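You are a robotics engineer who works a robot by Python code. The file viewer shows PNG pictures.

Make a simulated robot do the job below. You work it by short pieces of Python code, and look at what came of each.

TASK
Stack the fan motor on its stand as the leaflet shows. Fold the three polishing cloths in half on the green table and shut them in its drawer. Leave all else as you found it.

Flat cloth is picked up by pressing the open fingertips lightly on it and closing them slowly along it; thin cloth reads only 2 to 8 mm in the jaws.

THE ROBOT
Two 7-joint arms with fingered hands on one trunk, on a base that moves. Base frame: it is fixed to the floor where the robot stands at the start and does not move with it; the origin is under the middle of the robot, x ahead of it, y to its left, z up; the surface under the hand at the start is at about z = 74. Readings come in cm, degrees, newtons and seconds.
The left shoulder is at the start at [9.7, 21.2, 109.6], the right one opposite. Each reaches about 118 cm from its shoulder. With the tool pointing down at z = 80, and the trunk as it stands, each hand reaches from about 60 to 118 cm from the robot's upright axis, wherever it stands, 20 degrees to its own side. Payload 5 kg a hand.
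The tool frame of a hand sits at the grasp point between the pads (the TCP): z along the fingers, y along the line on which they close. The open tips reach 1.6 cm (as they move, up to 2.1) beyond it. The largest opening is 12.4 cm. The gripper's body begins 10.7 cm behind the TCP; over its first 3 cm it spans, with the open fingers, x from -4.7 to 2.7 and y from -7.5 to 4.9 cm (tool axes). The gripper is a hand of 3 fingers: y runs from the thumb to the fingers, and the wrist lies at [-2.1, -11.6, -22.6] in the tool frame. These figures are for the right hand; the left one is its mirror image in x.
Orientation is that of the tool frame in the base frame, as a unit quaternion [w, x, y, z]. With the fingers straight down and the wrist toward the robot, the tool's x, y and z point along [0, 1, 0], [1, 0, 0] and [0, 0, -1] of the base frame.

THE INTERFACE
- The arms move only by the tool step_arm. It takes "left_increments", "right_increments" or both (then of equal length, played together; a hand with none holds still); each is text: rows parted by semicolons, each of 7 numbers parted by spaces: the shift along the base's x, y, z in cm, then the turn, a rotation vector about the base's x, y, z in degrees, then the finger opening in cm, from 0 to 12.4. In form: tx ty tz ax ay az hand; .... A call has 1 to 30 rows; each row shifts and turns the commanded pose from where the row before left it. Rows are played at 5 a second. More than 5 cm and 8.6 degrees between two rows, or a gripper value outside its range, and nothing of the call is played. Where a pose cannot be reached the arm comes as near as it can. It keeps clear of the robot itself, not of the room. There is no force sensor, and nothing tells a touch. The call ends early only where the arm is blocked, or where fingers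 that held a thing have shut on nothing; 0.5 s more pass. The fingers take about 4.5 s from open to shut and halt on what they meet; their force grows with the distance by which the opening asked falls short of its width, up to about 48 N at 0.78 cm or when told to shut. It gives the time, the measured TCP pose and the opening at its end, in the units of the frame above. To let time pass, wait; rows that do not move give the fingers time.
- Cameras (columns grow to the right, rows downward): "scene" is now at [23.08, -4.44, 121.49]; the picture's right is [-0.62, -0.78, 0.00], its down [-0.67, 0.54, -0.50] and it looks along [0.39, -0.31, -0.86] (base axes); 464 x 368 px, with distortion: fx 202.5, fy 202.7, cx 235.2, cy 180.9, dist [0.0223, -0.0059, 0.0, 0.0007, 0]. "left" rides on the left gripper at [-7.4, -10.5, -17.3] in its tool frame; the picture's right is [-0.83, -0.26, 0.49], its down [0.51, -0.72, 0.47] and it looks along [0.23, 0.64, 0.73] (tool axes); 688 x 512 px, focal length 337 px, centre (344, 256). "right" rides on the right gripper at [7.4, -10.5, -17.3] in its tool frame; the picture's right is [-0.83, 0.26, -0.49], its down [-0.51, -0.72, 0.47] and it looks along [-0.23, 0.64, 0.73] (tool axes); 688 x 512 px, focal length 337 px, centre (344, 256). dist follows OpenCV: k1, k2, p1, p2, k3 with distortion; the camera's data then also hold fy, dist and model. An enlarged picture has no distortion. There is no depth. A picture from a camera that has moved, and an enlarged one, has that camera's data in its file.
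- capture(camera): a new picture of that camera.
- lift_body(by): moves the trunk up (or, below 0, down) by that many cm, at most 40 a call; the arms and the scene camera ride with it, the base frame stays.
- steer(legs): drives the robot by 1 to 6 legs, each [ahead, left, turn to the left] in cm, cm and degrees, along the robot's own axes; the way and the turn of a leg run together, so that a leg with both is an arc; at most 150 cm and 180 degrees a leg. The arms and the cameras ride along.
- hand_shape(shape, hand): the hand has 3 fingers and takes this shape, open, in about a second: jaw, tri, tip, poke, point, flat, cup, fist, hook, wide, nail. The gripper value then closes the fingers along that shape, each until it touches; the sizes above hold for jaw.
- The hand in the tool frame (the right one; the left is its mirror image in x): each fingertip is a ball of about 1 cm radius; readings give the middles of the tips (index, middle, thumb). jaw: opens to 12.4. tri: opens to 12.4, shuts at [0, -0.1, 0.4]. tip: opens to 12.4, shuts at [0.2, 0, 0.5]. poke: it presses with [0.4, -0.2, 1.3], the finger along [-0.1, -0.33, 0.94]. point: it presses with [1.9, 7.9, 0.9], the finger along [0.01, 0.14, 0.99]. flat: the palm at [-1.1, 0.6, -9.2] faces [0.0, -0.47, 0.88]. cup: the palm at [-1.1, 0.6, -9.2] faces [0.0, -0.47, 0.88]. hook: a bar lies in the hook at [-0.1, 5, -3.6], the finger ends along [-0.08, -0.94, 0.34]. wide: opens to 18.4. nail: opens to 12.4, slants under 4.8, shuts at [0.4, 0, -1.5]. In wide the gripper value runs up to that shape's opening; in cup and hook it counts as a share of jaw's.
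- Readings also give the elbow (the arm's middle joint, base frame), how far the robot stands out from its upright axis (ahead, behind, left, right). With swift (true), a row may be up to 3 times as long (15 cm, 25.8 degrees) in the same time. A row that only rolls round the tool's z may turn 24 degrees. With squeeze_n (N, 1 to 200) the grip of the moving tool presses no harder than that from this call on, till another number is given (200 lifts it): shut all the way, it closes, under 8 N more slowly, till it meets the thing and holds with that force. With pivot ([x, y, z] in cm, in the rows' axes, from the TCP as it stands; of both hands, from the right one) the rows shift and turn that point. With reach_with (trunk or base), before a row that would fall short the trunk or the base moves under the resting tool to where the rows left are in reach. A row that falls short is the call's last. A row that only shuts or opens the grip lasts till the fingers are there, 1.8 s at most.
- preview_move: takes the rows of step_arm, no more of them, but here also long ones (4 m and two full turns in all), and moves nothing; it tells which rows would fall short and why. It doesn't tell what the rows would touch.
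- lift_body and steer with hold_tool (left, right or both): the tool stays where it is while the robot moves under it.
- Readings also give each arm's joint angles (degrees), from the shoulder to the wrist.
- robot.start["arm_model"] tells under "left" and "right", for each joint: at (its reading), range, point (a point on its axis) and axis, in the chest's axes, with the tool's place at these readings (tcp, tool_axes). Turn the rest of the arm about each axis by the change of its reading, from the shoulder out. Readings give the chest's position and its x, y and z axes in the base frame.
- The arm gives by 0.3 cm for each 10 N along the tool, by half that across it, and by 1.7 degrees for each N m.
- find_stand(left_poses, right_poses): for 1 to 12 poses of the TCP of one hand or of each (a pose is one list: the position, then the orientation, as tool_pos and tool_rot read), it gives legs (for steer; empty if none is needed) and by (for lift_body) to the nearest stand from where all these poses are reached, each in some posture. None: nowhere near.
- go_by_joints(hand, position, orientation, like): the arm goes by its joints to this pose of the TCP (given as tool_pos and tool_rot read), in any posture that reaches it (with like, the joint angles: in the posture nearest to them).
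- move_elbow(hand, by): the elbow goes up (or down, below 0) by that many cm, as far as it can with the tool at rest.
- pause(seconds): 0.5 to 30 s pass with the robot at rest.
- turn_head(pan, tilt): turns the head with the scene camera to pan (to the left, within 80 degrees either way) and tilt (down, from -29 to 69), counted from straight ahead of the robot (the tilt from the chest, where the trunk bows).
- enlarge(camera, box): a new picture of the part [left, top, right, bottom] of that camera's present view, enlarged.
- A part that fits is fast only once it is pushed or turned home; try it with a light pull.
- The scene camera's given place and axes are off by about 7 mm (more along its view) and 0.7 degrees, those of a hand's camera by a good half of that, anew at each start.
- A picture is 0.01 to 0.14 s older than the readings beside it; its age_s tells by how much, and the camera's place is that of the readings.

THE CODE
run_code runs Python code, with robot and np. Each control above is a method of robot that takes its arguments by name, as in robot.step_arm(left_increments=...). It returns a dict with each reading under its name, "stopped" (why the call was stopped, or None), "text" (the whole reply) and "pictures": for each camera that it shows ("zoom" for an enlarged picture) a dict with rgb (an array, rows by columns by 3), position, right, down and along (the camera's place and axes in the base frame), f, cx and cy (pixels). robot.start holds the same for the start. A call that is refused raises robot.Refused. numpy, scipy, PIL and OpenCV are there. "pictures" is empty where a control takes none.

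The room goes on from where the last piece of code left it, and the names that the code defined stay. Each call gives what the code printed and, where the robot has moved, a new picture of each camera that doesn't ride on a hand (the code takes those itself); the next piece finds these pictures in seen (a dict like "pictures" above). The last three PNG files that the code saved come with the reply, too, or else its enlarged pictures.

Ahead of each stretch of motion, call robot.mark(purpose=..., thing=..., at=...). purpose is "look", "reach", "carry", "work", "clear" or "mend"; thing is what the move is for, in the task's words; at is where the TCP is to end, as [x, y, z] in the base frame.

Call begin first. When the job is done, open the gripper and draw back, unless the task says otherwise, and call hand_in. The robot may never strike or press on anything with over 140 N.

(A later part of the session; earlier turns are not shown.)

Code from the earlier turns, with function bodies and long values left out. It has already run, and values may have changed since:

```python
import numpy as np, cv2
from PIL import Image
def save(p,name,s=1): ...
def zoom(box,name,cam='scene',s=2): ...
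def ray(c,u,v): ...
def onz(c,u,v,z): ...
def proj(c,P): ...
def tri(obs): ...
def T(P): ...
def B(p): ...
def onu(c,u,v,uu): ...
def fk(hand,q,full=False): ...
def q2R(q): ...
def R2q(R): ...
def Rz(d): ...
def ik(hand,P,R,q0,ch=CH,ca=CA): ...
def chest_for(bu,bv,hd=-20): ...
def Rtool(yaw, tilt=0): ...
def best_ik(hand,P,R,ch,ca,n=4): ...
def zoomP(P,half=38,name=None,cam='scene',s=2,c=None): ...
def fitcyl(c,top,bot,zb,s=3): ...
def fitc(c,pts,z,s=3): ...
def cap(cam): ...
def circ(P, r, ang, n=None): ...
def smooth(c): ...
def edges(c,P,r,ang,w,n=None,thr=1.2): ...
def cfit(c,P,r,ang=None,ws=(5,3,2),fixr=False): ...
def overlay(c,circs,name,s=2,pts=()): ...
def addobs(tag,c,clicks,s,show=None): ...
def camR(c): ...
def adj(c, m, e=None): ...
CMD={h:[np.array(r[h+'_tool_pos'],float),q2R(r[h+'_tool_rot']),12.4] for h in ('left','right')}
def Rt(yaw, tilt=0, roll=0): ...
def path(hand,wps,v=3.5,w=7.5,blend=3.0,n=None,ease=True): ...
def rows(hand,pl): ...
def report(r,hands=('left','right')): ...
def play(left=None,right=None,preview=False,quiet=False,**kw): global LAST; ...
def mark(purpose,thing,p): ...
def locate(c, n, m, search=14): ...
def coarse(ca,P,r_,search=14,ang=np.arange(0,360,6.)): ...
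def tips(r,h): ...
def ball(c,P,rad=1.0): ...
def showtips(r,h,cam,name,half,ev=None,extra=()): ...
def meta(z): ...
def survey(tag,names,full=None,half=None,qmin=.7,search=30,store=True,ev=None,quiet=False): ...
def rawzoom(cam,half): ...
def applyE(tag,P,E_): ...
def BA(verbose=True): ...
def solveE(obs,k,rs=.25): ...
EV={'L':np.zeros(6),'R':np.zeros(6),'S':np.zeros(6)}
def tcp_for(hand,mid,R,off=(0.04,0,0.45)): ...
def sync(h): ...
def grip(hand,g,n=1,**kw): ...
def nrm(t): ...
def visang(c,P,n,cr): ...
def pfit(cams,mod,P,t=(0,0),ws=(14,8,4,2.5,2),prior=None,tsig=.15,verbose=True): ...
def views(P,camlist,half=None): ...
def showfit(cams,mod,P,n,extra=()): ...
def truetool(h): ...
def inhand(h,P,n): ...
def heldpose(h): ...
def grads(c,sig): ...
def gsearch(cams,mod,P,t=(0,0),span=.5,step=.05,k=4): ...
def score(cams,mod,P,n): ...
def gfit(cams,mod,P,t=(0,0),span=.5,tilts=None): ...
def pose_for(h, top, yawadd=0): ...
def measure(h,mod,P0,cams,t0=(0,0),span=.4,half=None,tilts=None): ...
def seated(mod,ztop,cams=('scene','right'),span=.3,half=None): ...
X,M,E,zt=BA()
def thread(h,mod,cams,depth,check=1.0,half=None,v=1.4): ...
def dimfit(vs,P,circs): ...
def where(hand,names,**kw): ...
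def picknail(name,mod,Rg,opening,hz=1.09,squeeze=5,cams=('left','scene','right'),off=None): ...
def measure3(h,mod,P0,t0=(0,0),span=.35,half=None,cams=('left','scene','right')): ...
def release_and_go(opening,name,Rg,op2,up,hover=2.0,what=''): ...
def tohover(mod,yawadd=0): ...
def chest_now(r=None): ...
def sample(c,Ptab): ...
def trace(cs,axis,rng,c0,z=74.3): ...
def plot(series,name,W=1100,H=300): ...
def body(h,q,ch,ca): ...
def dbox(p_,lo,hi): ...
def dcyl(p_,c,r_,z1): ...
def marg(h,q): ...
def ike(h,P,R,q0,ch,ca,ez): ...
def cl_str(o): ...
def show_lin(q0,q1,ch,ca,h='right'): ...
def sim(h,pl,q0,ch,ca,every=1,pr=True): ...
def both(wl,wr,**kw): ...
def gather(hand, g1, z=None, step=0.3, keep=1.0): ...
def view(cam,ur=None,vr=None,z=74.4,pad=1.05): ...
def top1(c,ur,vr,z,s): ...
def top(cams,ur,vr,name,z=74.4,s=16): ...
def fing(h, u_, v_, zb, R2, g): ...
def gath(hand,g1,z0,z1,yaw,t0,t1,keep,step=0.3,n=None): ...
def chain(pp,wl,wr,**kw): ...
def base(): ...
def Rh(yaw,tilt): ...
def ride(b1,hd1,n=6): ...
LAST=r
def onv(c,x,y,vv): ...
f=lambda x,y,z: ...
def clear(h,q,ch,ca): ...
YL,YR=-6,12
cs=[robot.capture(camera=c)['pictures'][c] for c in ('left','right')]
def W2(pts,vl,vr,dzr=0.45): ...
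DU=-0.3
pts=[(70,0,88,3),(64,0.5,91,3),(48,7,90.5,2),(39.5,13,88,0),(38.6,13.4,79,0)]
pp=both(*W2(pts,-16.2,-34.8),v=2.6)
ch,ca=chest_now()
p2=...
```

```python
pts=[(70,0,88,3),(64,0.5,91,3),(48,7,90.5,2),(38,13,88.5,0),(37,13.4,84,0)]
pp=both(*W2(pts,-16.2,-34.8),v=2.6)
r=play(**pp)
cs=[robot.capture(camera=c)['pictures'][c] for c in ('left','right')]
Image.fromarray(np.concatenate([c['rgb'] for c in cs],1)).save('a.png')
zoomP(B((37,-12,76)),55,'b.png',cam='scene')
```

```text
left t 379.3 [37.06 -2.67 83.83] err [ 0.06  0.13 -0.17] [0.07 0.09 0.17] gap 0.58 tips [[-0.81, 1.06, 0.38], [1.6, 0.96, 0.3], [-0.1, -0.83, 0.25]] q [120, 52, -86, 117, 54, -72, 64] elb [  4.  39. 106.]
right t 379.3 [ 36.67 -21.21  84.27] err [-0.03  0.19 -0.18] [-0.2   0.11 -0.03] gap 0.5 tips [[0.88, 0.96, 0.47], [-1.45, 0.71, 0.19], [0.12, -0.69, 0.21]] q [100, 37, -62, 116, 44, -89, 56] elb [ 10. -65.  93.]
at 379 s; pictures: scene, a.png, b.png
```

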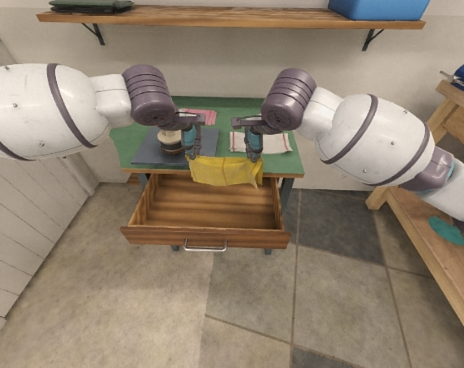

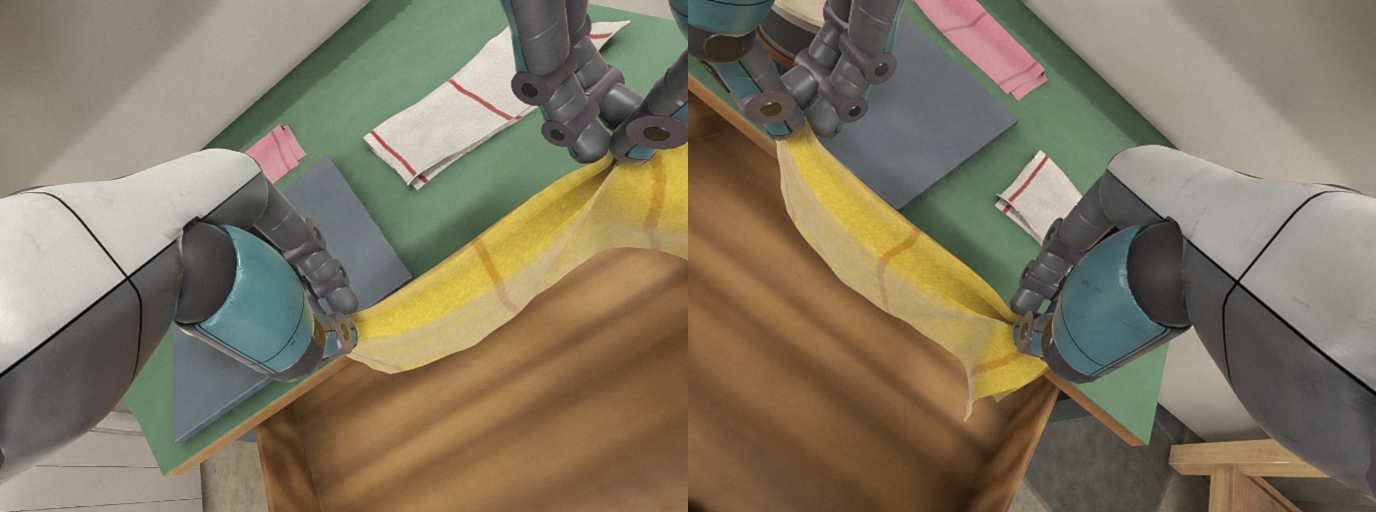

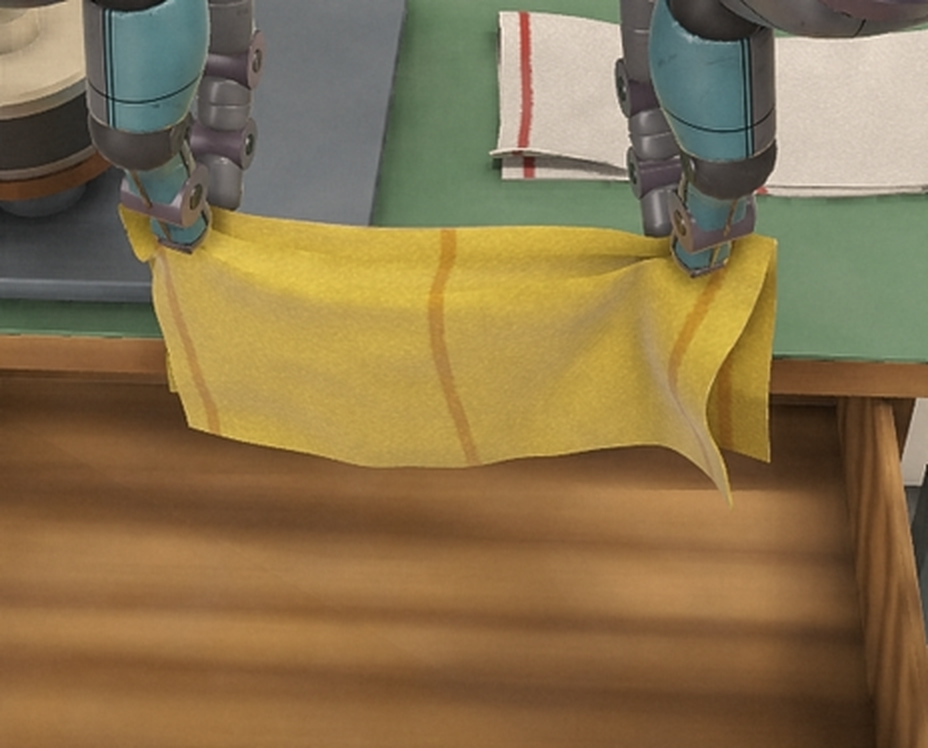

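```python
z=adj(zoomP(B((37,-12,76)),55,None,cam='scene'),M['S'],EV['S'])
cl=view('left'); cr=view('right')
print(z['rgb'].shape)
for nm,ob in dict(corner=[(z,(731/2,503/2)),(cr,(279,418))],back=[(z,(769/2,461/2)),(cr,(310,402))],mid=[(z,(474/2,465/2)),(cr,(897-688,318)),(cl,(516,311))],lcorner=[(z,(189/2,427/2)),(cr,(788-688,205))]).items():
    try: print(nm,tri(ob))
    except Exception as e: print(e)
```

```text
(374, 464, 3)
not enough values to unpack (expected 3, got 2)
not enough values to unpack (expected 3, got 2)
not enough values to unpack (expected 3, got 2)
not enough values to unpack (expected 3, got 2)
at 379 s; pictures: 1339_zoom.png
```

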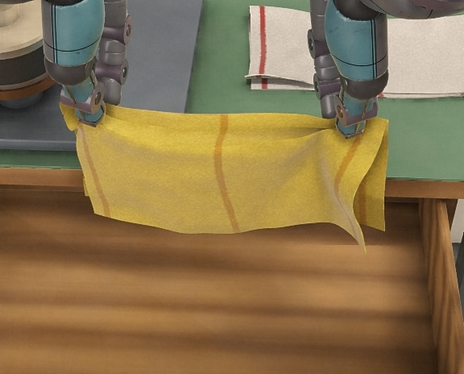

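```python
for nm,ob in dict(corner=[(z,731/2,503/2),(cr,279,418)],back=[(z,769/2,461/2),(cr,310,402)],mid=[(z,474/2,465/2),(cr,897-688,318),(cl,516,311)],lcorner=[(z,189/2,427/2),(cr,788-688,205)]).items():
    P,e=tri(ob); print(nm,T(P),e)
```

```text
corner [ 32.42 -23.31  73.66] [0.03, 0.03]
back [ 34.96 -24.94  73.4 ] [0.03, 0.03]
mid [ 36.22 -13.32  70.98] [0.36, 0.49, 0.14]
lcorner [37.52 -0.68 71.61] [0.22, 0.22]
at 379 s; pictures: none, as the robot has not moved
```

```python
pts=[(38.6,13.4,80,10),(39,13.4,76.0,18),(35,13.4,74.9,18),(31,13.4,73.3,14)]
pp=both(*W2(pts,-16.2,-34.8),v=1.6,blend=1.5)
p2=chain(pp,*W2([(27.9,13.4,70.4,7),(25.9,13.4,67.6,0),(25.2,13.4,66.2,-3)],-16.2,-34.8),v=1.3,blend=1.5)
ch,ca=chest_now()
for h in pp: sim(h,p2[h],LAST[h+'_joint angles'],ch,ca,every=2)
play(**p2,preview=True)
```

```text
l 0 [37. -3. 83.] [119, 52, -87, 118, 51, -71, 65] e0.0 el [  3.  39. 106.] s 34 w 58 m 8 t 13 d 20
l 2 [38. -3. 80.] [115, 53, -88, 120, 38, -67, 70] e0.0 el [  2.  40. 103.] s 36 w 58 m 6 t 10 d 18
l 4 [39. -3. 77.] [110, 54, -89, 121, 26, -64, 75] e0.0 el [  1.  40. 101.] s 38 w 59 m 5 t 8 d 15
l 6 [37. -3. 76.] [107, 55, -89, 123, 19, -64, 79] e0.0 el [  0.  41. 100.] s 40 w 60 m 7 t 6 d 12
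l 8 [35. -3. 75.] [105, 56, -90, 126, 17, -65, 80] e0.0 el [-1. 41. 99.] s 43 w 63 m 9 t 7 d 10
l 10 [32. -3. 74.] [105, 57, -91, 129, 18, -67, 80] e0.0 el [-1. 42. 99.] s 46 w 66 m 11 t 8 d 7
l 12 [31. -3. 73.] [105, 57, -91, 129, 20, -68, 80] e0.0 el [-2. 42. 99.] s 47 w 67 m 12 t 8 d 6
l 14 [29. -3. 71.] [104, 57, -92, 130, 23, -68, 79] e0.0 el [-2. 42. 99.] s 49 w 68 m 13 t 9 d 4
l 16 [27. -3. 70.] [104, 57, -92, 129, 26, -69, 78] e0.0 el [-1. 42. 99.] s 50 w 69 m 14 t 9 d 3
l 18 [26. -3. 68.] [104, 56, -93, 128, 31, -69, 77] e0.0 el [-1. 41. 98.] s 52 w 70 m 14 t 9 d 1
l 20 [25. -3. 66.] [104, 56, -94, 127, 33, -69, 76] e0.0 el [-1. 41. 98.] s 53 w 70 m 15 t 10 d -0
r 0 [ 37. -21.  84.] [99, 37, -63, 116, 42, -87, 56] e0.0 el [  9. -65.  93.] s 34 w 59 m 23 t 14 d 18
r 2 [ 38. -21.  81.] [95, 39, -64, 118, 32, -81, 58] e0.0 el [  7. -66.  91.] s 36 w 59 m 23 t 11 d 15
r 4 [ 39. -21.  78.] [91, 40, -66, 119, 22, -75, 61] e0.0 el [  5. -67.  89.] s 38 w 59 m 23 t 8 d 12
r 6 [ 37. -21.  76.] [88, 41, -67, 121, 16, -73, 63] e0.0 el [  4. -68.  87.] s 40 w 61 m 23 t 7 d 10
r 8 [ 34. -21.  75.] [86, 42, -67, 125, 14, -75, 65] e0.0 el [  3. -69.  87.] s 43 w 64 m 24 t 8 d 9
r 10 [ 31. -21.  74.] [85, 43, -68, 127, 16, -78, 65] e0.0 el [  2. -69.  86.] s 46 w 66 m 26 t 9 d 7
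r 12 [ 30. -21.  73.] [85, 43, -68, 128, 17, -79, 65] e0.0 el [  2. -69.  86.] s 47 w 67 m 26 t 9 d 6
r 14 [ 29. -21.  72.] [85, 42, -69, 128, 19, -81, 65] e0.0 el [  2. -69.  86.] s 49 w 68 m 27 t 9 d 5
r 16 [ 27. -21.  70.] [84, 42, -69, 128, 22, -82, 65] e0.0 el [  2. -68.  85.] s 50 w 69 m 27 t 9 d 3
r 18 [ 26. -21.  68.] [84, 41, -70, 126, 26, -83, 64] e0.0 el [  2. -68.  85.] s 52 w 70 m 27 t 10 d 1
r 20 [ 25. -21.  67.] [84, 41, -70, 125, 28, -84, 64] e0.0 el [  2. -68.  85.] s 53 w 70 m 27 t 10 d -0
21 every row is in reach
left fingertips at the last pose, as now bent (base frame): [[23.5, -12.4, 65.6], [24.5, -10.2, 65.7], [22.0, -10.9, 65.9]]
right fingertips at the last pose, as now bent (base frame): [[17.2, -27.7, 66.0], [16.7, -30.1, 66.3], [15.5, -28.3, 66.3]]
at 379 s; pictures: scene
```

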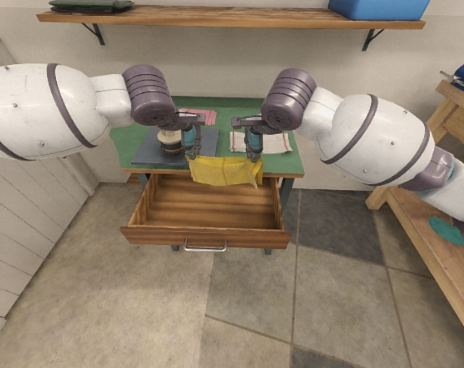

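```python
r=play(**pp)
cs=[robot.capture(camera=c)['pictures'][c] for c in ('left','right')]
Image.fromarray(np.concatenate([c['rgb'] for c in cs],1)).save('a.png')
zoomP(B((33,-12,68)),55,'b.png',cam='scene')
```

```text
left t 382.1 [31.08 -2.67 73.12] err [ 0.08  0.13 -0.18] [-0.24 -0.2   0.02] gap 0.58 tips [[-0.81, 1.06, 0.38], [1.6, 0.96, 0.3], [-0.1, -0.83, 0.25]] q [104, 57, -91, 129, 18, -67, 81] elb [-2. 42. 99.]
right t 382.1 [ 30.71 -21.19  73.58] err [ 0.01  0.21 -0.17] [-0.03 -0.1  -0.18] gap 0.47 tips [[0.88, 0.96, 0.47], [-1.45, 0.71, 0.19], [0.08, -0.77, 0.05]] q [85, 42, -68, 128, 16, -79, 66] elb [  2. -69.  86.]
at 383 s; pictures: scene, a.png, b.png
```

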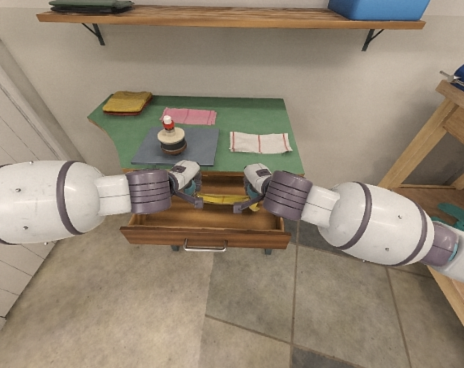

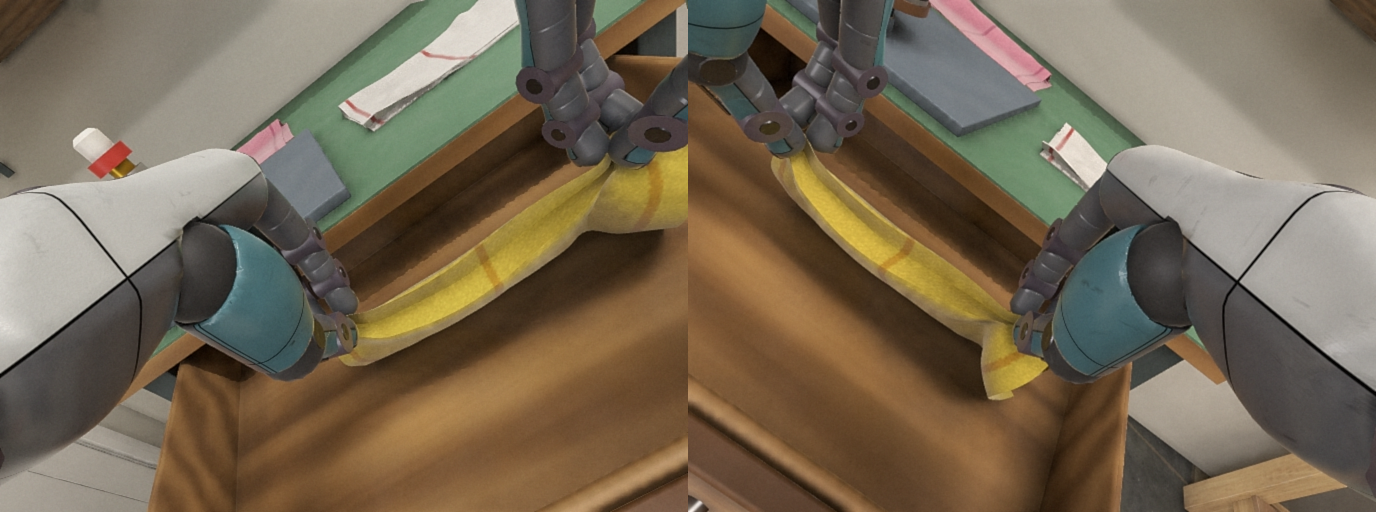

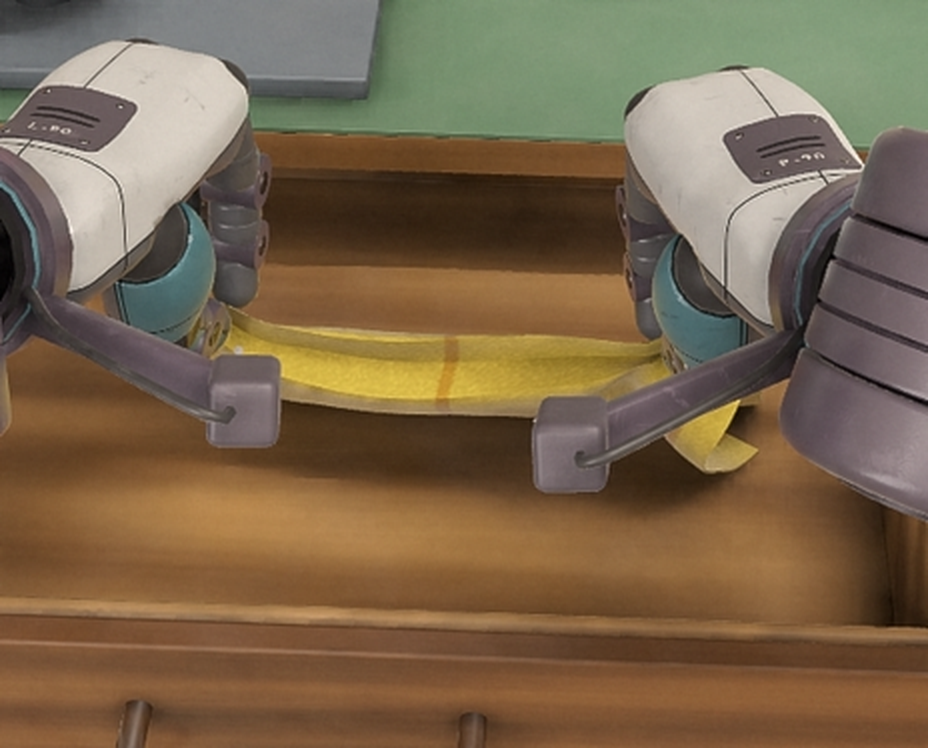

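```python
z=adj(zoomP(B((33,-12,68)),55,None,cam='scene'),M['S'],EV['S'])
cl=view('left'); cr=view('right')
for nm,ob in dict(tip=[(z,757/2,450/2),(cr,325,397)],bend=[(z,712/2,472/2),(cr,302,398)]).items():
    P,e=tri(ob); print(nm,T(P),e)
print(T(onz(z,757/2,450/2,64.4)),T(onz(z,757/2,402/2,64.4)),T(onz(z,712/2,472/2,64.4)))
zr=robot.enlarge(camera='right',box=[230,280,410,414])['pictures']['zoom']; save(zr,'a.png')
zl=robot.enlarge(camera='left',box=[500,120,688,260])['pictures']['zoom']; save(zl,'b.png')
```

```text
tip [ 32.09 -24.95  63.76] [0.09, 0.09]
bend [ 29.54 -22.79  65.6 ] [0.09, 0.09]
[ 31.73 -24.88  64.4 ] [ 34.3  -24.99  64.4 ] [ 30.5  -22.94  64.4 ]
at 383 s; pictures: a.png, b.png
```

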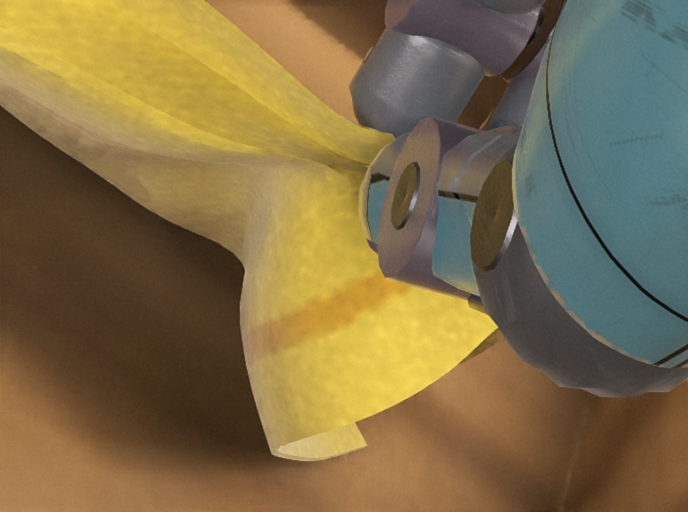

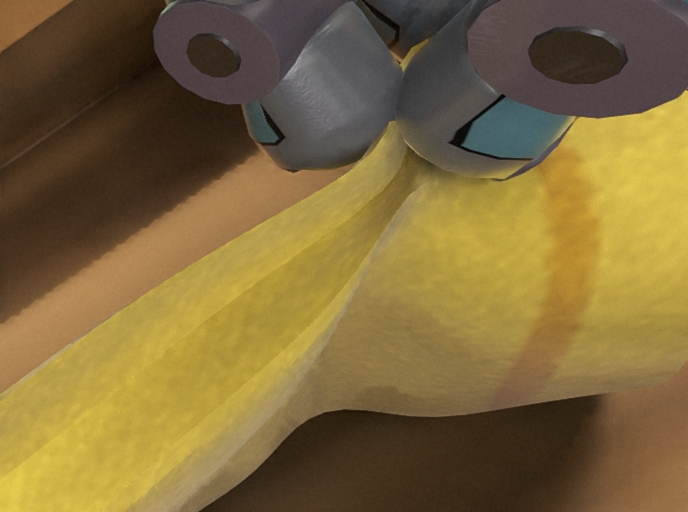

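```python
pp=both(*W2([(27.4,13.4,72.2,5),(25.7,13.4,69.4,-4),(25.5,13.4,66.4,-8)],-16.2,-34.8),v=1.3,blend=1.5,w=4)
ch,ca=chest_now()
for h in pp: sim(h,pp[h],LAST[h+'_joint angles'],ch,ca,pr=False)
r=play(**pp)
cs=[robot.capture(camera=c)['pictures'][c] for c in ('left','right')]
Image.fromarray(np.concatenate([c['rgb'] for c in cs],1)).save('a.png')
zoomP(B((31,-12,66)),55,'b.png',cam='scene')
```

```text
left {'shelf': (46.8, 'hand'), 'wall': (66.8, 'hand'), 'motor': (12.1, 'hand'), 'table': (8.7, 'hand'), 'drawer': (0.8, 'thumb')} [105.  54. -93. 124.  41. -70.  72.] e0.0
right {'shelf': (46.7, 'hand'), 'wall': (67.0, 'hand'), 'motor': (26.1, 'hand'), 'table': (8.9, 'hand'), 'drawer': (1.0, 'thumb')} [ 85.  40. -69. 123.  35. -86.  62.] e0.0
left t 384.9 [25.67 -2.68 66.24] err [ 0.17  0.12 -0.16] [ 0.09 -0.08  0.19] gap 0.4 tips [[-0.81, 1.06, 0.38], [1.51, 0.83, 0.36], [-0.1, -0.83, 0.25]] q [106, 54, -94, 124, 41, -70, 73] elb [ 0. 40. 99.]
right t 384.9 [ 25.27 -21.22  66.69] err [ 0.07  0.18 -0.16] [-0.17 -0.25 -0.03] gap 0.5 tips [[0.93, 1.01, 0.35], [-1.45, 0.71, 0.19], [0.08, -0.77, 0.05]] q [86, 40, -70, 122, 34, -86, 62] elb [  3. -67.  85.]
at 385 s; pictures: scene, a.png, b.png
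```

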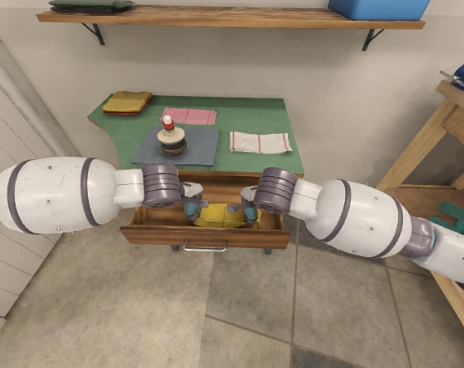

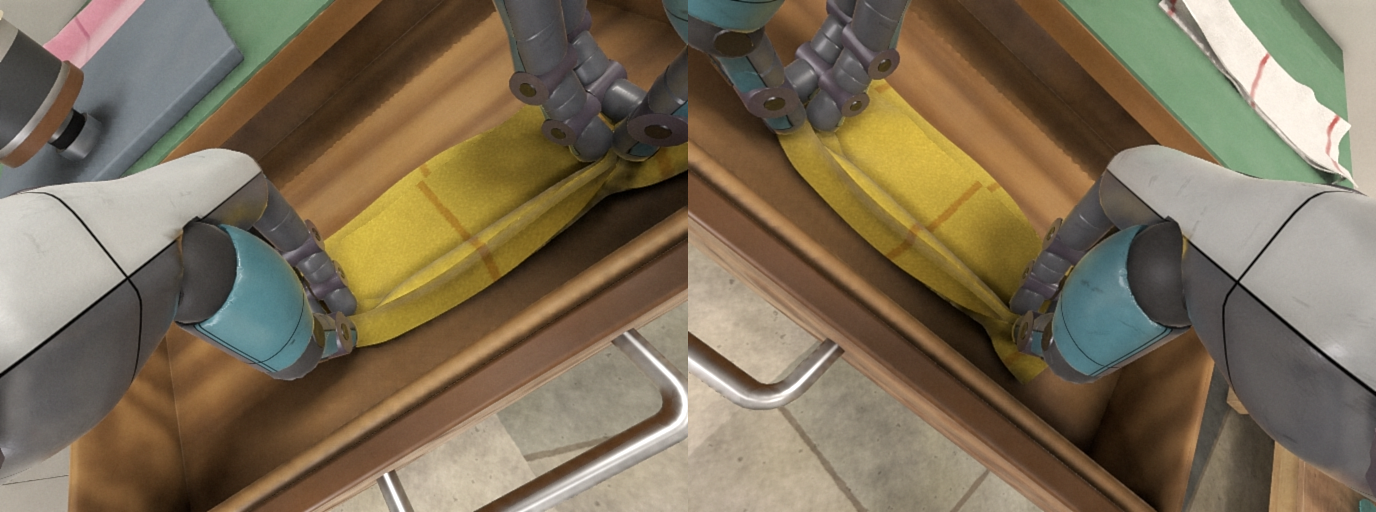

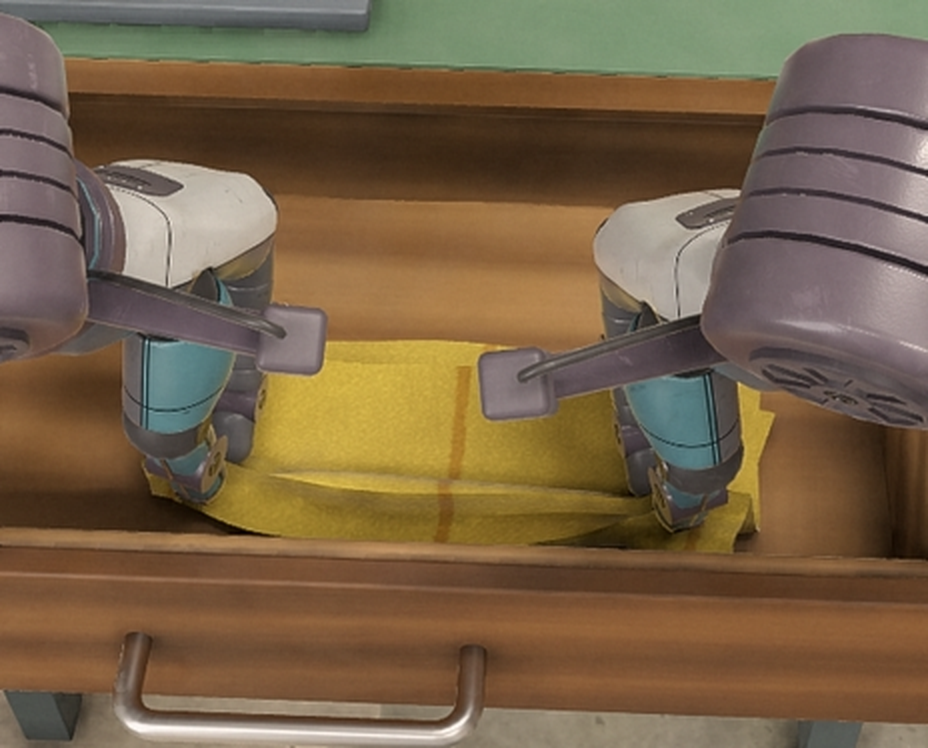

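```python
top(['scene','left','right'],(19,42),(-31,4),'a.png',z=64.5,s=14)
zr=robot.enlarge(camera='right',box=[240,270,420,404])['pictures']['zoom']; save(zr,'b.png')
zoomP(B((28,-23,65)),20,'c.png',cam='scene')
```

```text
at 385 s; pictures: a.png, b.png, c.png
```

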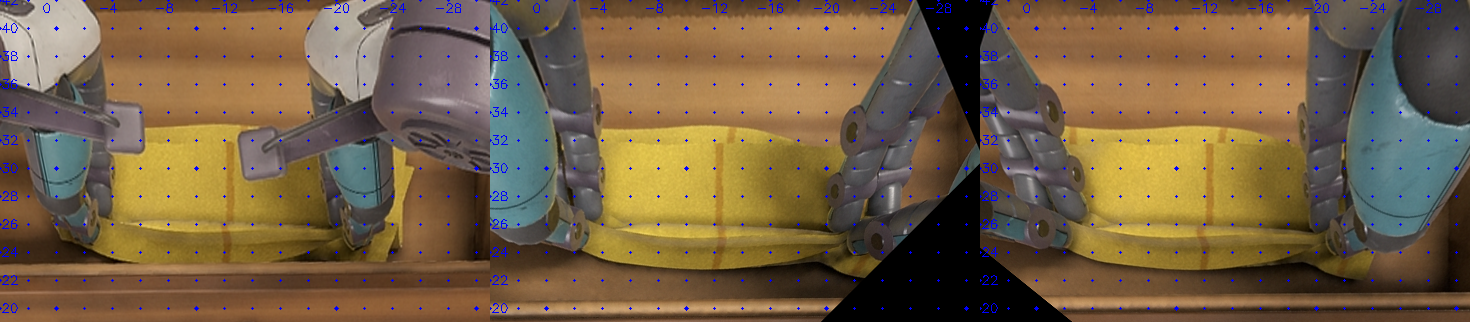

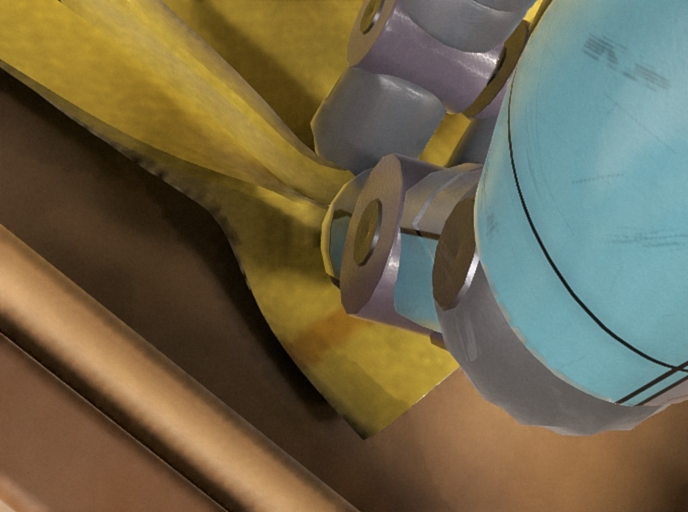

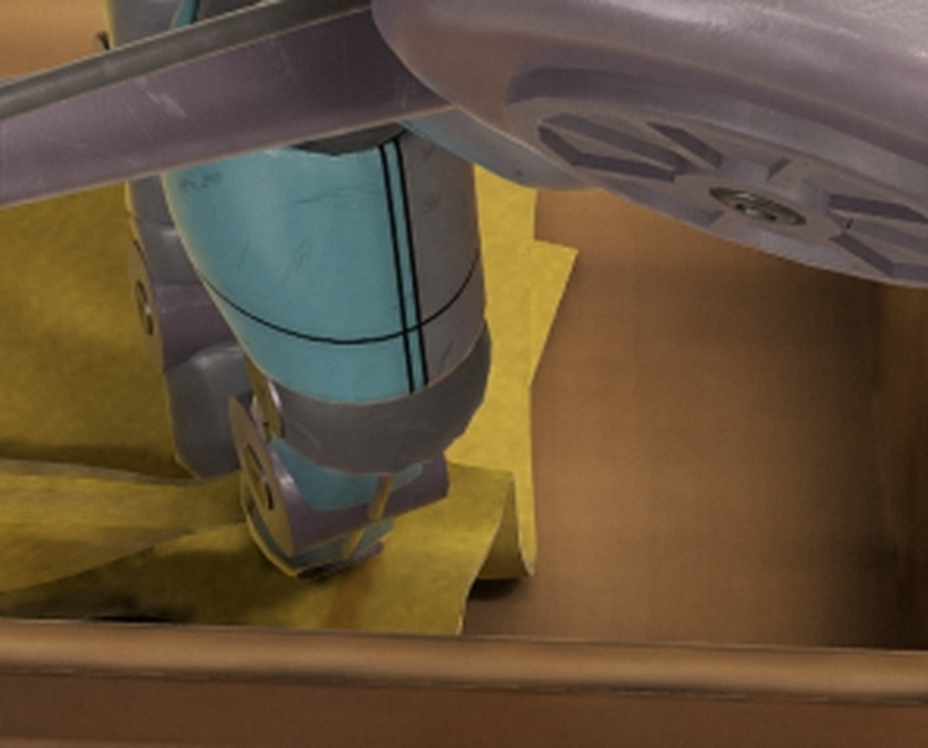

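```python
def secv(c,v0,ur,zr,s=40):
    us=np.arange(ur[0],ur[1],1/s); zs=np.arange(zr[1],zr[0],-1/s)
    U,Z=np.meshgrid(us,zs); P=np.stack([U.ravel(),np.full(U.size,v0),Z.ravel()],1)
    Bm=np.array([B([1,0,0]),B([0,1,0]),B([0,0,1])])-np.array(B([0,0,0]))
    q=proj(c,P@Bm+B([0,0,0])).astype(np.float32)
    im=cv2.remap(c['rgb'].astype(np.uint8),q[:,0].reshape(U.shape),q[:,1].reshape(U.shape),cv2.INTER_LINEAR)
    im=np.ascontiguousarray(im)
    for u_ in range(int(np.ceil(ur[0])),int(ur[1])+1):
        for z_ in range(int(np.ceil(zr[0])),int(zr[1])+1):
            cv2.circle(im,(int((u_-ur[0])*s),int((zr[1]-z_)*s)),2,(0,0,255),-1)
        cv2.putText(im,str(u_),(int((u_-ur[0])*s)-8,12),0,0.4,(0,0,255),1)
    for z_ in range(int(np.ceil(zr[0])),int(zr[1])+1): cv2.putText(im,str(z_),(2,int((zr[1]-z_)*s)+4),0,0.4,(0,0,255),1)
    return im
import cv2
cl=view('left',(21,35),(-17,-8),65); cr=view('right',(21,35),(-17,-8),65)
Image.fromarray(np.concatenate([secv(cl,-12.3,(20,36),(62,70)),secv(cr,-12.3,(20,36),(62,70))],1)).save('a.png')
Image.fromarray(np.concatenate([cl['rgb'],cr['rgb']],1)).save('b.png')
print({k:[j['range'] for j in v['joints']] if 'joints' in v else list(v) for k,v in robot.start['arm_model'].items() if k in('left','right')})
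```

```text
{'left': ['at', 'range', 'point', 'axis', 'slides', 'tcp', 'tool_axes'], 'right': ['at', 'range', 'point', 'axis', 'slides', 'tcp', 'tool_axes']}
at 385 s; pictures: a.png, b.png
```

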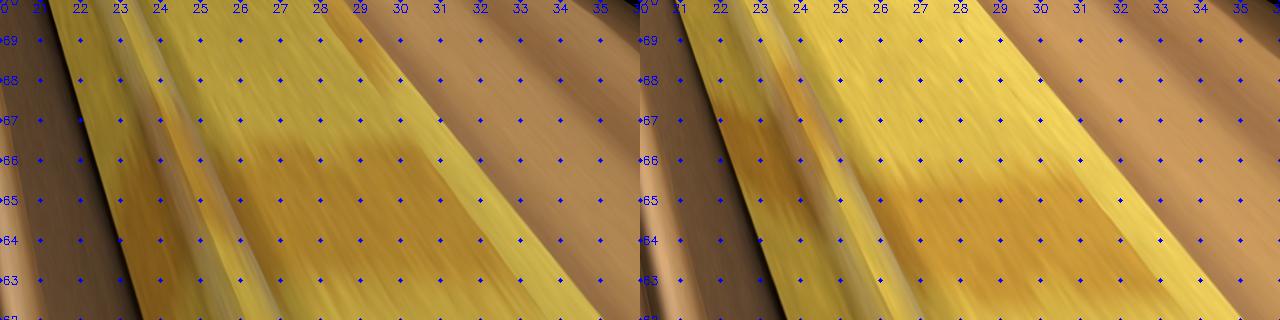

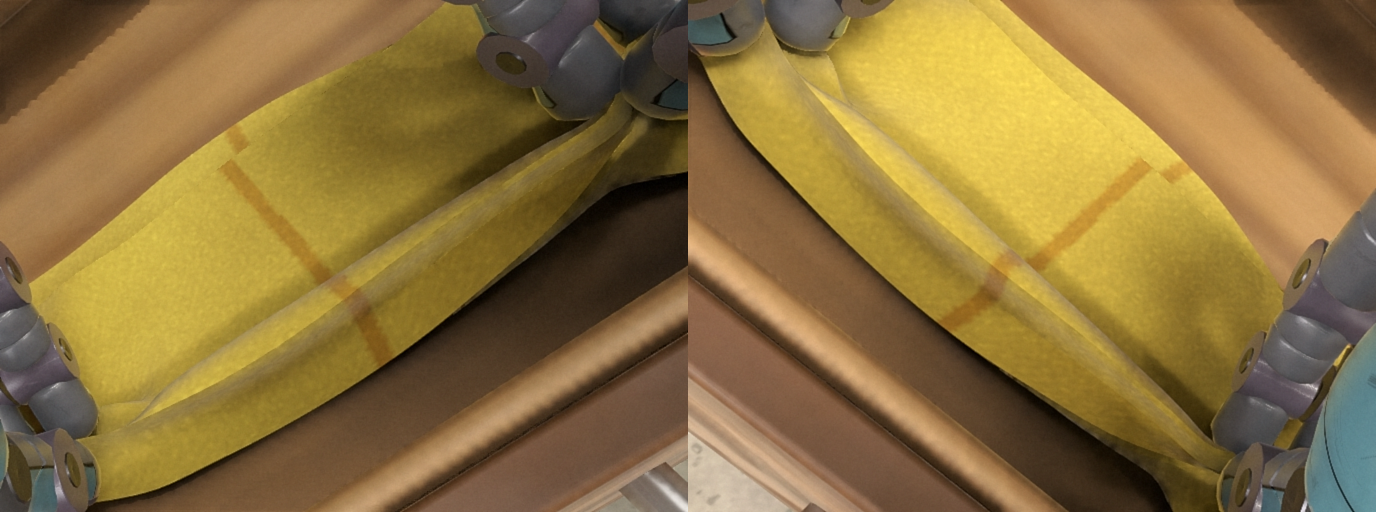

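```python
print(robot.start['arm_model']['right']['range'],robot.start['arm_model']['left']['range'])
pp=both(*W2([(24.5,13.4,66.5,-16),(23.4,13.4,66.5,-23)],-16.2,-34.8),v=0.7,blend=0.5,w=3.5)
ch,ca=chest_now()
for h in pp: sim(h,pp[h],LAST[h+'_joint angles'],ch,ca,pr=False)
r=play(**pp,preview=True)
if 'every row is in reach' in r['text']:
    r=play(**pp)
    top(['scene','left','right'],(19,42),(-31,4),'a.png',z=64.5,s=14)
    cs=[robot.capture(camera=c)['pictures'][c] for c in ('left','right')]
    Image.fromarray(np.concatenate([c['rgb'] for c in cs],1)).save('b.png')
```

```text
[[-66.0, 170.0], [-23.0, 147.0], [-147.0, 147.0], [2.0, 144.0], [-164.0, 164.0], [-115.0, 115.0], [-172.0, 172.0]] [[-66.0, 170.0], [-23.0, 147.0], [-147.0, 147.0], [2.0, 144.0], [-164.0, 164.0], [-115.0, 115.0], [-172.0, 172.0]]
left {'shelf': (48.1, 'wrist'), 'wall': (68.8, 'hand'), 'motor': (14.0, 'hand'), 'table': (8.6, 'hand'), 'drawer': (0.9, 'thumb')} [109.  51. -93. 119.  60. -75.  65.] e0.0
right {'shelf': (48.0, 'wrist'), 'wall': (69.1, 'hand'), 'motor': (26.5, 'hand'), 'table': (8.9, 'hand'), 'drawer': (1.1, 'thumb')} [ 88.  37. -68. 117.  50. -94.  59.] e0.0
6 every row is in reach
left fingertips at the last pose, as now bent (base frame): [[21.6, -11.7, 65.6], [22.5, -9.5, 65.7], [20.3, -10.2, 66.5]]
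right fingertips at the last pose, as now bent (base frame): [[15.4, -27.1, 66.0], [14.9, -29.4, 66.3], [13.8, -27.8, 67.0]]
left t 386.7 [23.5  -2.73 66.36] err [ 0.1   0.07 -0.14] [-0.25 -0.1   0.12] gap 0.4 tips [[-0.81, 1.06, 0.38], [1.43, 0.83, 0.43], [-0.1, -0.83, 0.25]] q [109, 52, -93, 119, 60, -74, 65] elb [  3.  39. 100.]
right t 386.7 [ 23.17 -21.28  66.75] err [ 0.07  0.12 -0.2 ] [-0.26  0.08 -0.06] gap 0.47 tips [[0.93, 1.01, 0.35], [-1.45, 0.71, 0.19], [0.11, -0.64, 0.12]] q [88, 36, -68, 117, 50, -94, 59] elb [  6. -64.  86.]
at 387 s; pictures: scene, a.png, b.png
```

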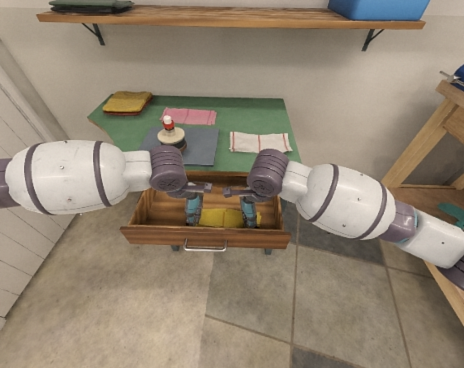

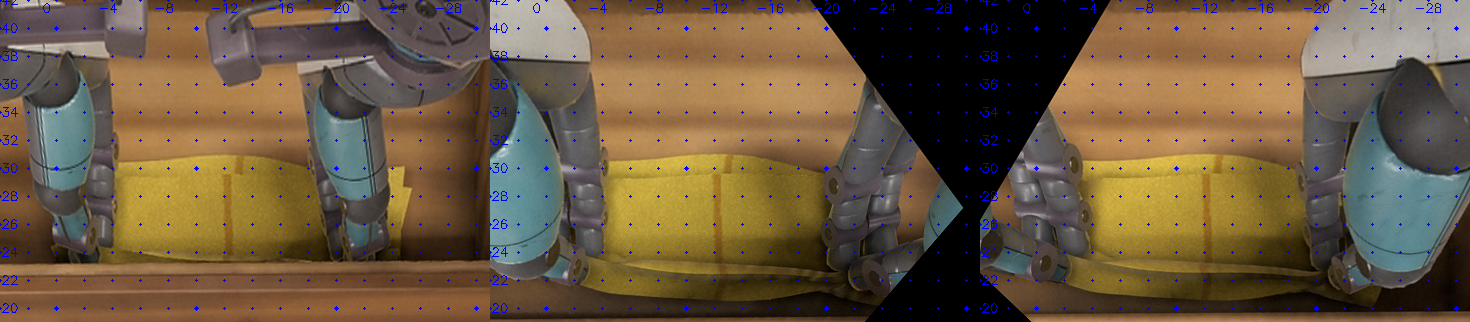

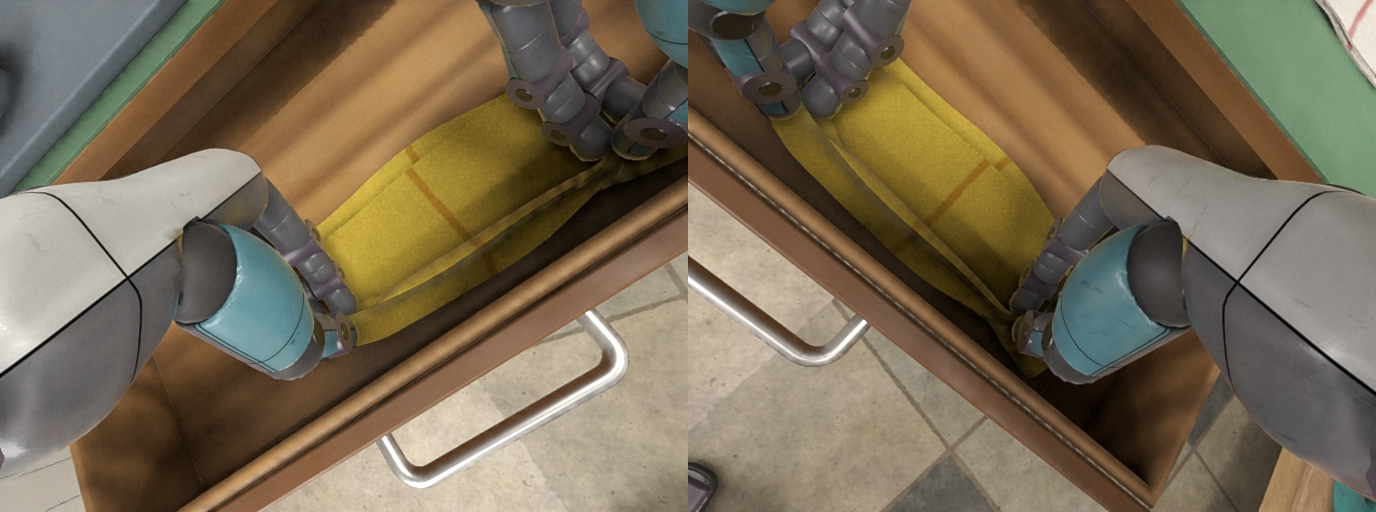

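```python
mark('carry','yellow polishing cloth',(35,-12,66.4))
pp=both(*W2([(25.5,13.4,66.5,-8),(29.5,13.4,66.4,10)],-16.2,-34.8),v=0.8,blend=0.8,w=4.5)
ch,ca=chest_now()
for h in pp: sim(h,pp[h],LAST[h+'_joint angles'],ch,ca,pr=False)
r=play(**pp)
top(['scene','left','right'],(19,42),(-31,4),'a.png',z=64.5,s=14)
cs=[robot.capture(camera=c)['pictures'][c] for c in ('left','right')]
Image.fromarray(np.concatenate([c['rgb'] for c in cs],1)).save('b.png')
```

```text
left {'shelf': (48.7, 'wrist'), 'wall': (67.3, 'hand'), 'motor': (12.6, 'hand'), 'table': (7.2, 'hand'), 'drawer': (0.9, 'thumb')} [100.  56. -93. 126.  16. -65.  82.] e0.0
right {'shelf': (48.6, 'wrist'), 'wall': (67.6, 'hand'), 'motor': (26.3, 'hand'), 'table': (7.4, 'hand'), 'drawer': (1.1, 'thumb')} [ 81.  42. -71. 124.  14. -76.  66.] e0.0
left t 389.2 [29.58 -2.73 66.2 ] err [ 0.08  0.07 -0.2 ] [-0.27 -0.1   0.13] gap 0.4 tips [[-0.81, 1.1, 0.53], [1.55, 0.9, 0.25], [-0.1, -0.83, 0.25]] q [100, 56, -93, 126, 16, -65, 82] elb [-2. 41. 96.]
right t 389.2 [ 29.26 -21.18  66.72] err [ 0.06  0.22 -0.13] [-0.28 -0.   -0.09] gap 0.47 tips [[0.95, 0.9, 0.38], [-1.45, 0.71, 0.19], [0.02, -0.64, 0.1]] q [81, 42, -71, 124, 14, -76, 66] elb [  1. -68.  84.]
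at 389 s; pictures: scene, a.png, b.png
```

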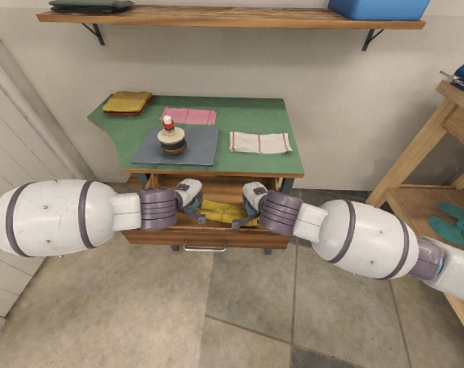

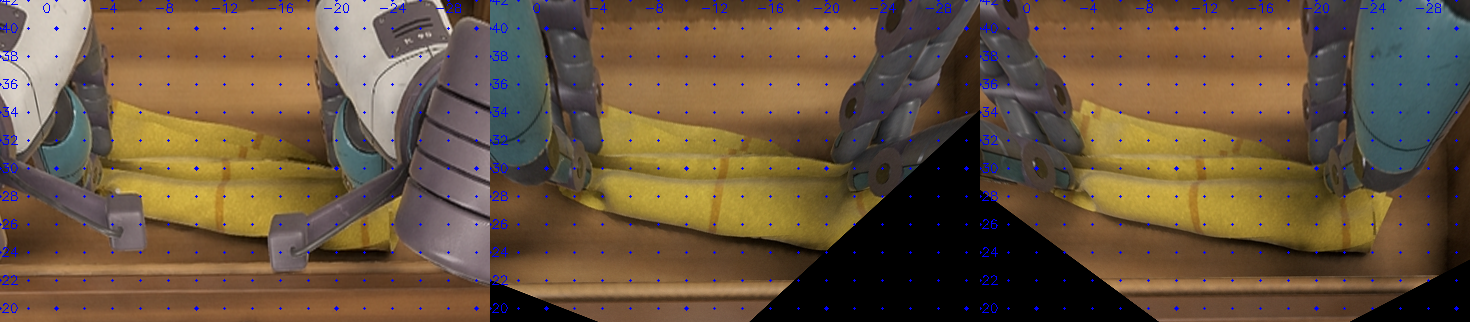

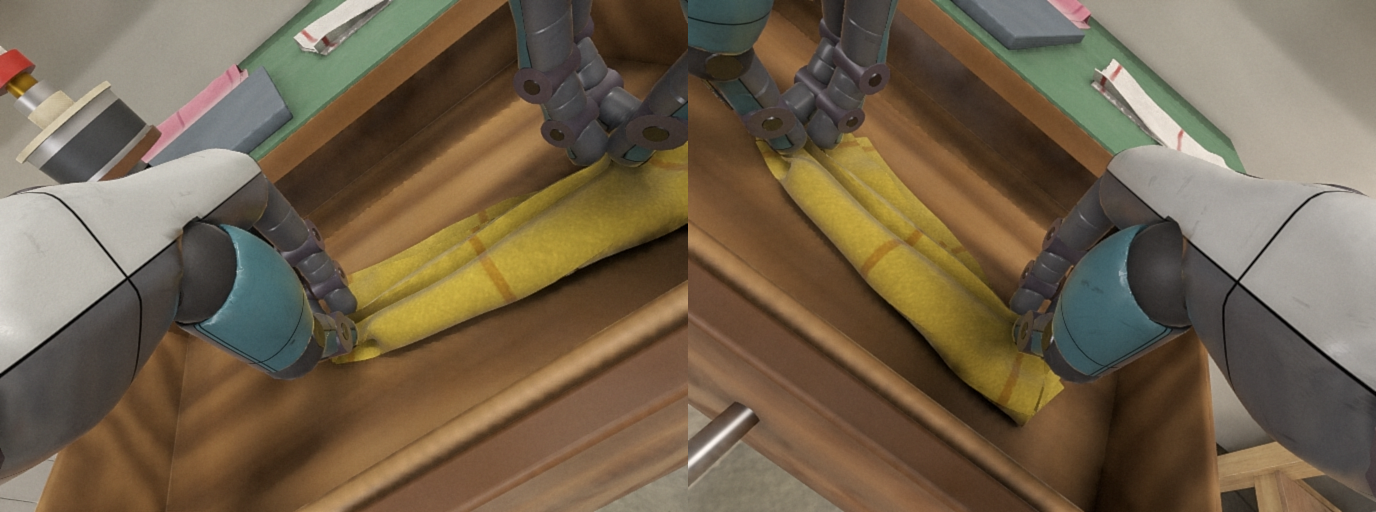

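```python
mark('mend','yellow polishing cloth',(25.5,-15.7,66.6))
pp=both(*W2([(31.5,13,73,10),(35,11,78.8,12),(39.2,9.9,78.5,15)],-16.2,-34.8),v=2.0,blend=2)
ch,ca=chest_now()
for h in pp: sim(h,pp[h],LAST[h+'_joint angles'],ch,ca,pr=False)
r=play(**pp)
cs=[robot.capture(camera=c)['pictures'][c] for c in ('left','right')]
Image.fromarray(np.concatenate([c['rgb'] for c in cs],1)).save('a.png')
z=adj(zoomP(B((38,-16,71)),50,'b.png',cam='scene'),M['S'],EV['S']); cl=view('left'); cr=view('right')
```

```text
left {'shelf': (36.8, 'hand'), 'wall': (58.3, 'hand'), 'motor': (7.9, 'hand'), 'table': (6.7, 'hand'), 'drawer': (2.4, 'thumb')} [110.  50. -88. 120.  27. -67.  76.] e0.0
right {'shelf': (36.7, 'hand'), 'wall': (58.6, 'hand'), 'motor': (25.6, 'hand'), 'table': (7.1, 'hand'), 'drawer': (2.4, 'thumb')} [ 91.  44. -64. 120.  25. -73.  59.] e0.0
left t 392.0 [39.36 -6.17 78.29] err [ 0.16  0.13 -0.21] [ 0.06 -0.09 -0.04] gap 0.4 tips [[-0.81, 1.1, 0.53], [1.55, 0.9, 0.25], [-0.1, -0.83, 0.25]] q [110, 50, -88, 120, 26, -67, 76] elb [  4.  38. 101.]
right t 392.0 [ 39.01 -24.68  78.8 ] err [ 0.11  0.22 -0.15] [-0.31 -0.16  0.02] gap 0.47 tips [[0.95, 0.9, 0.38], [-1.45, 0.71, 0.19], [0.02, -0.64, 0.1]] q [91, 44, -64, 120, 25, -73, 59] elb [  4. -70.  90.]
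at 393 s; pictures: scene, a.png, b.png
```

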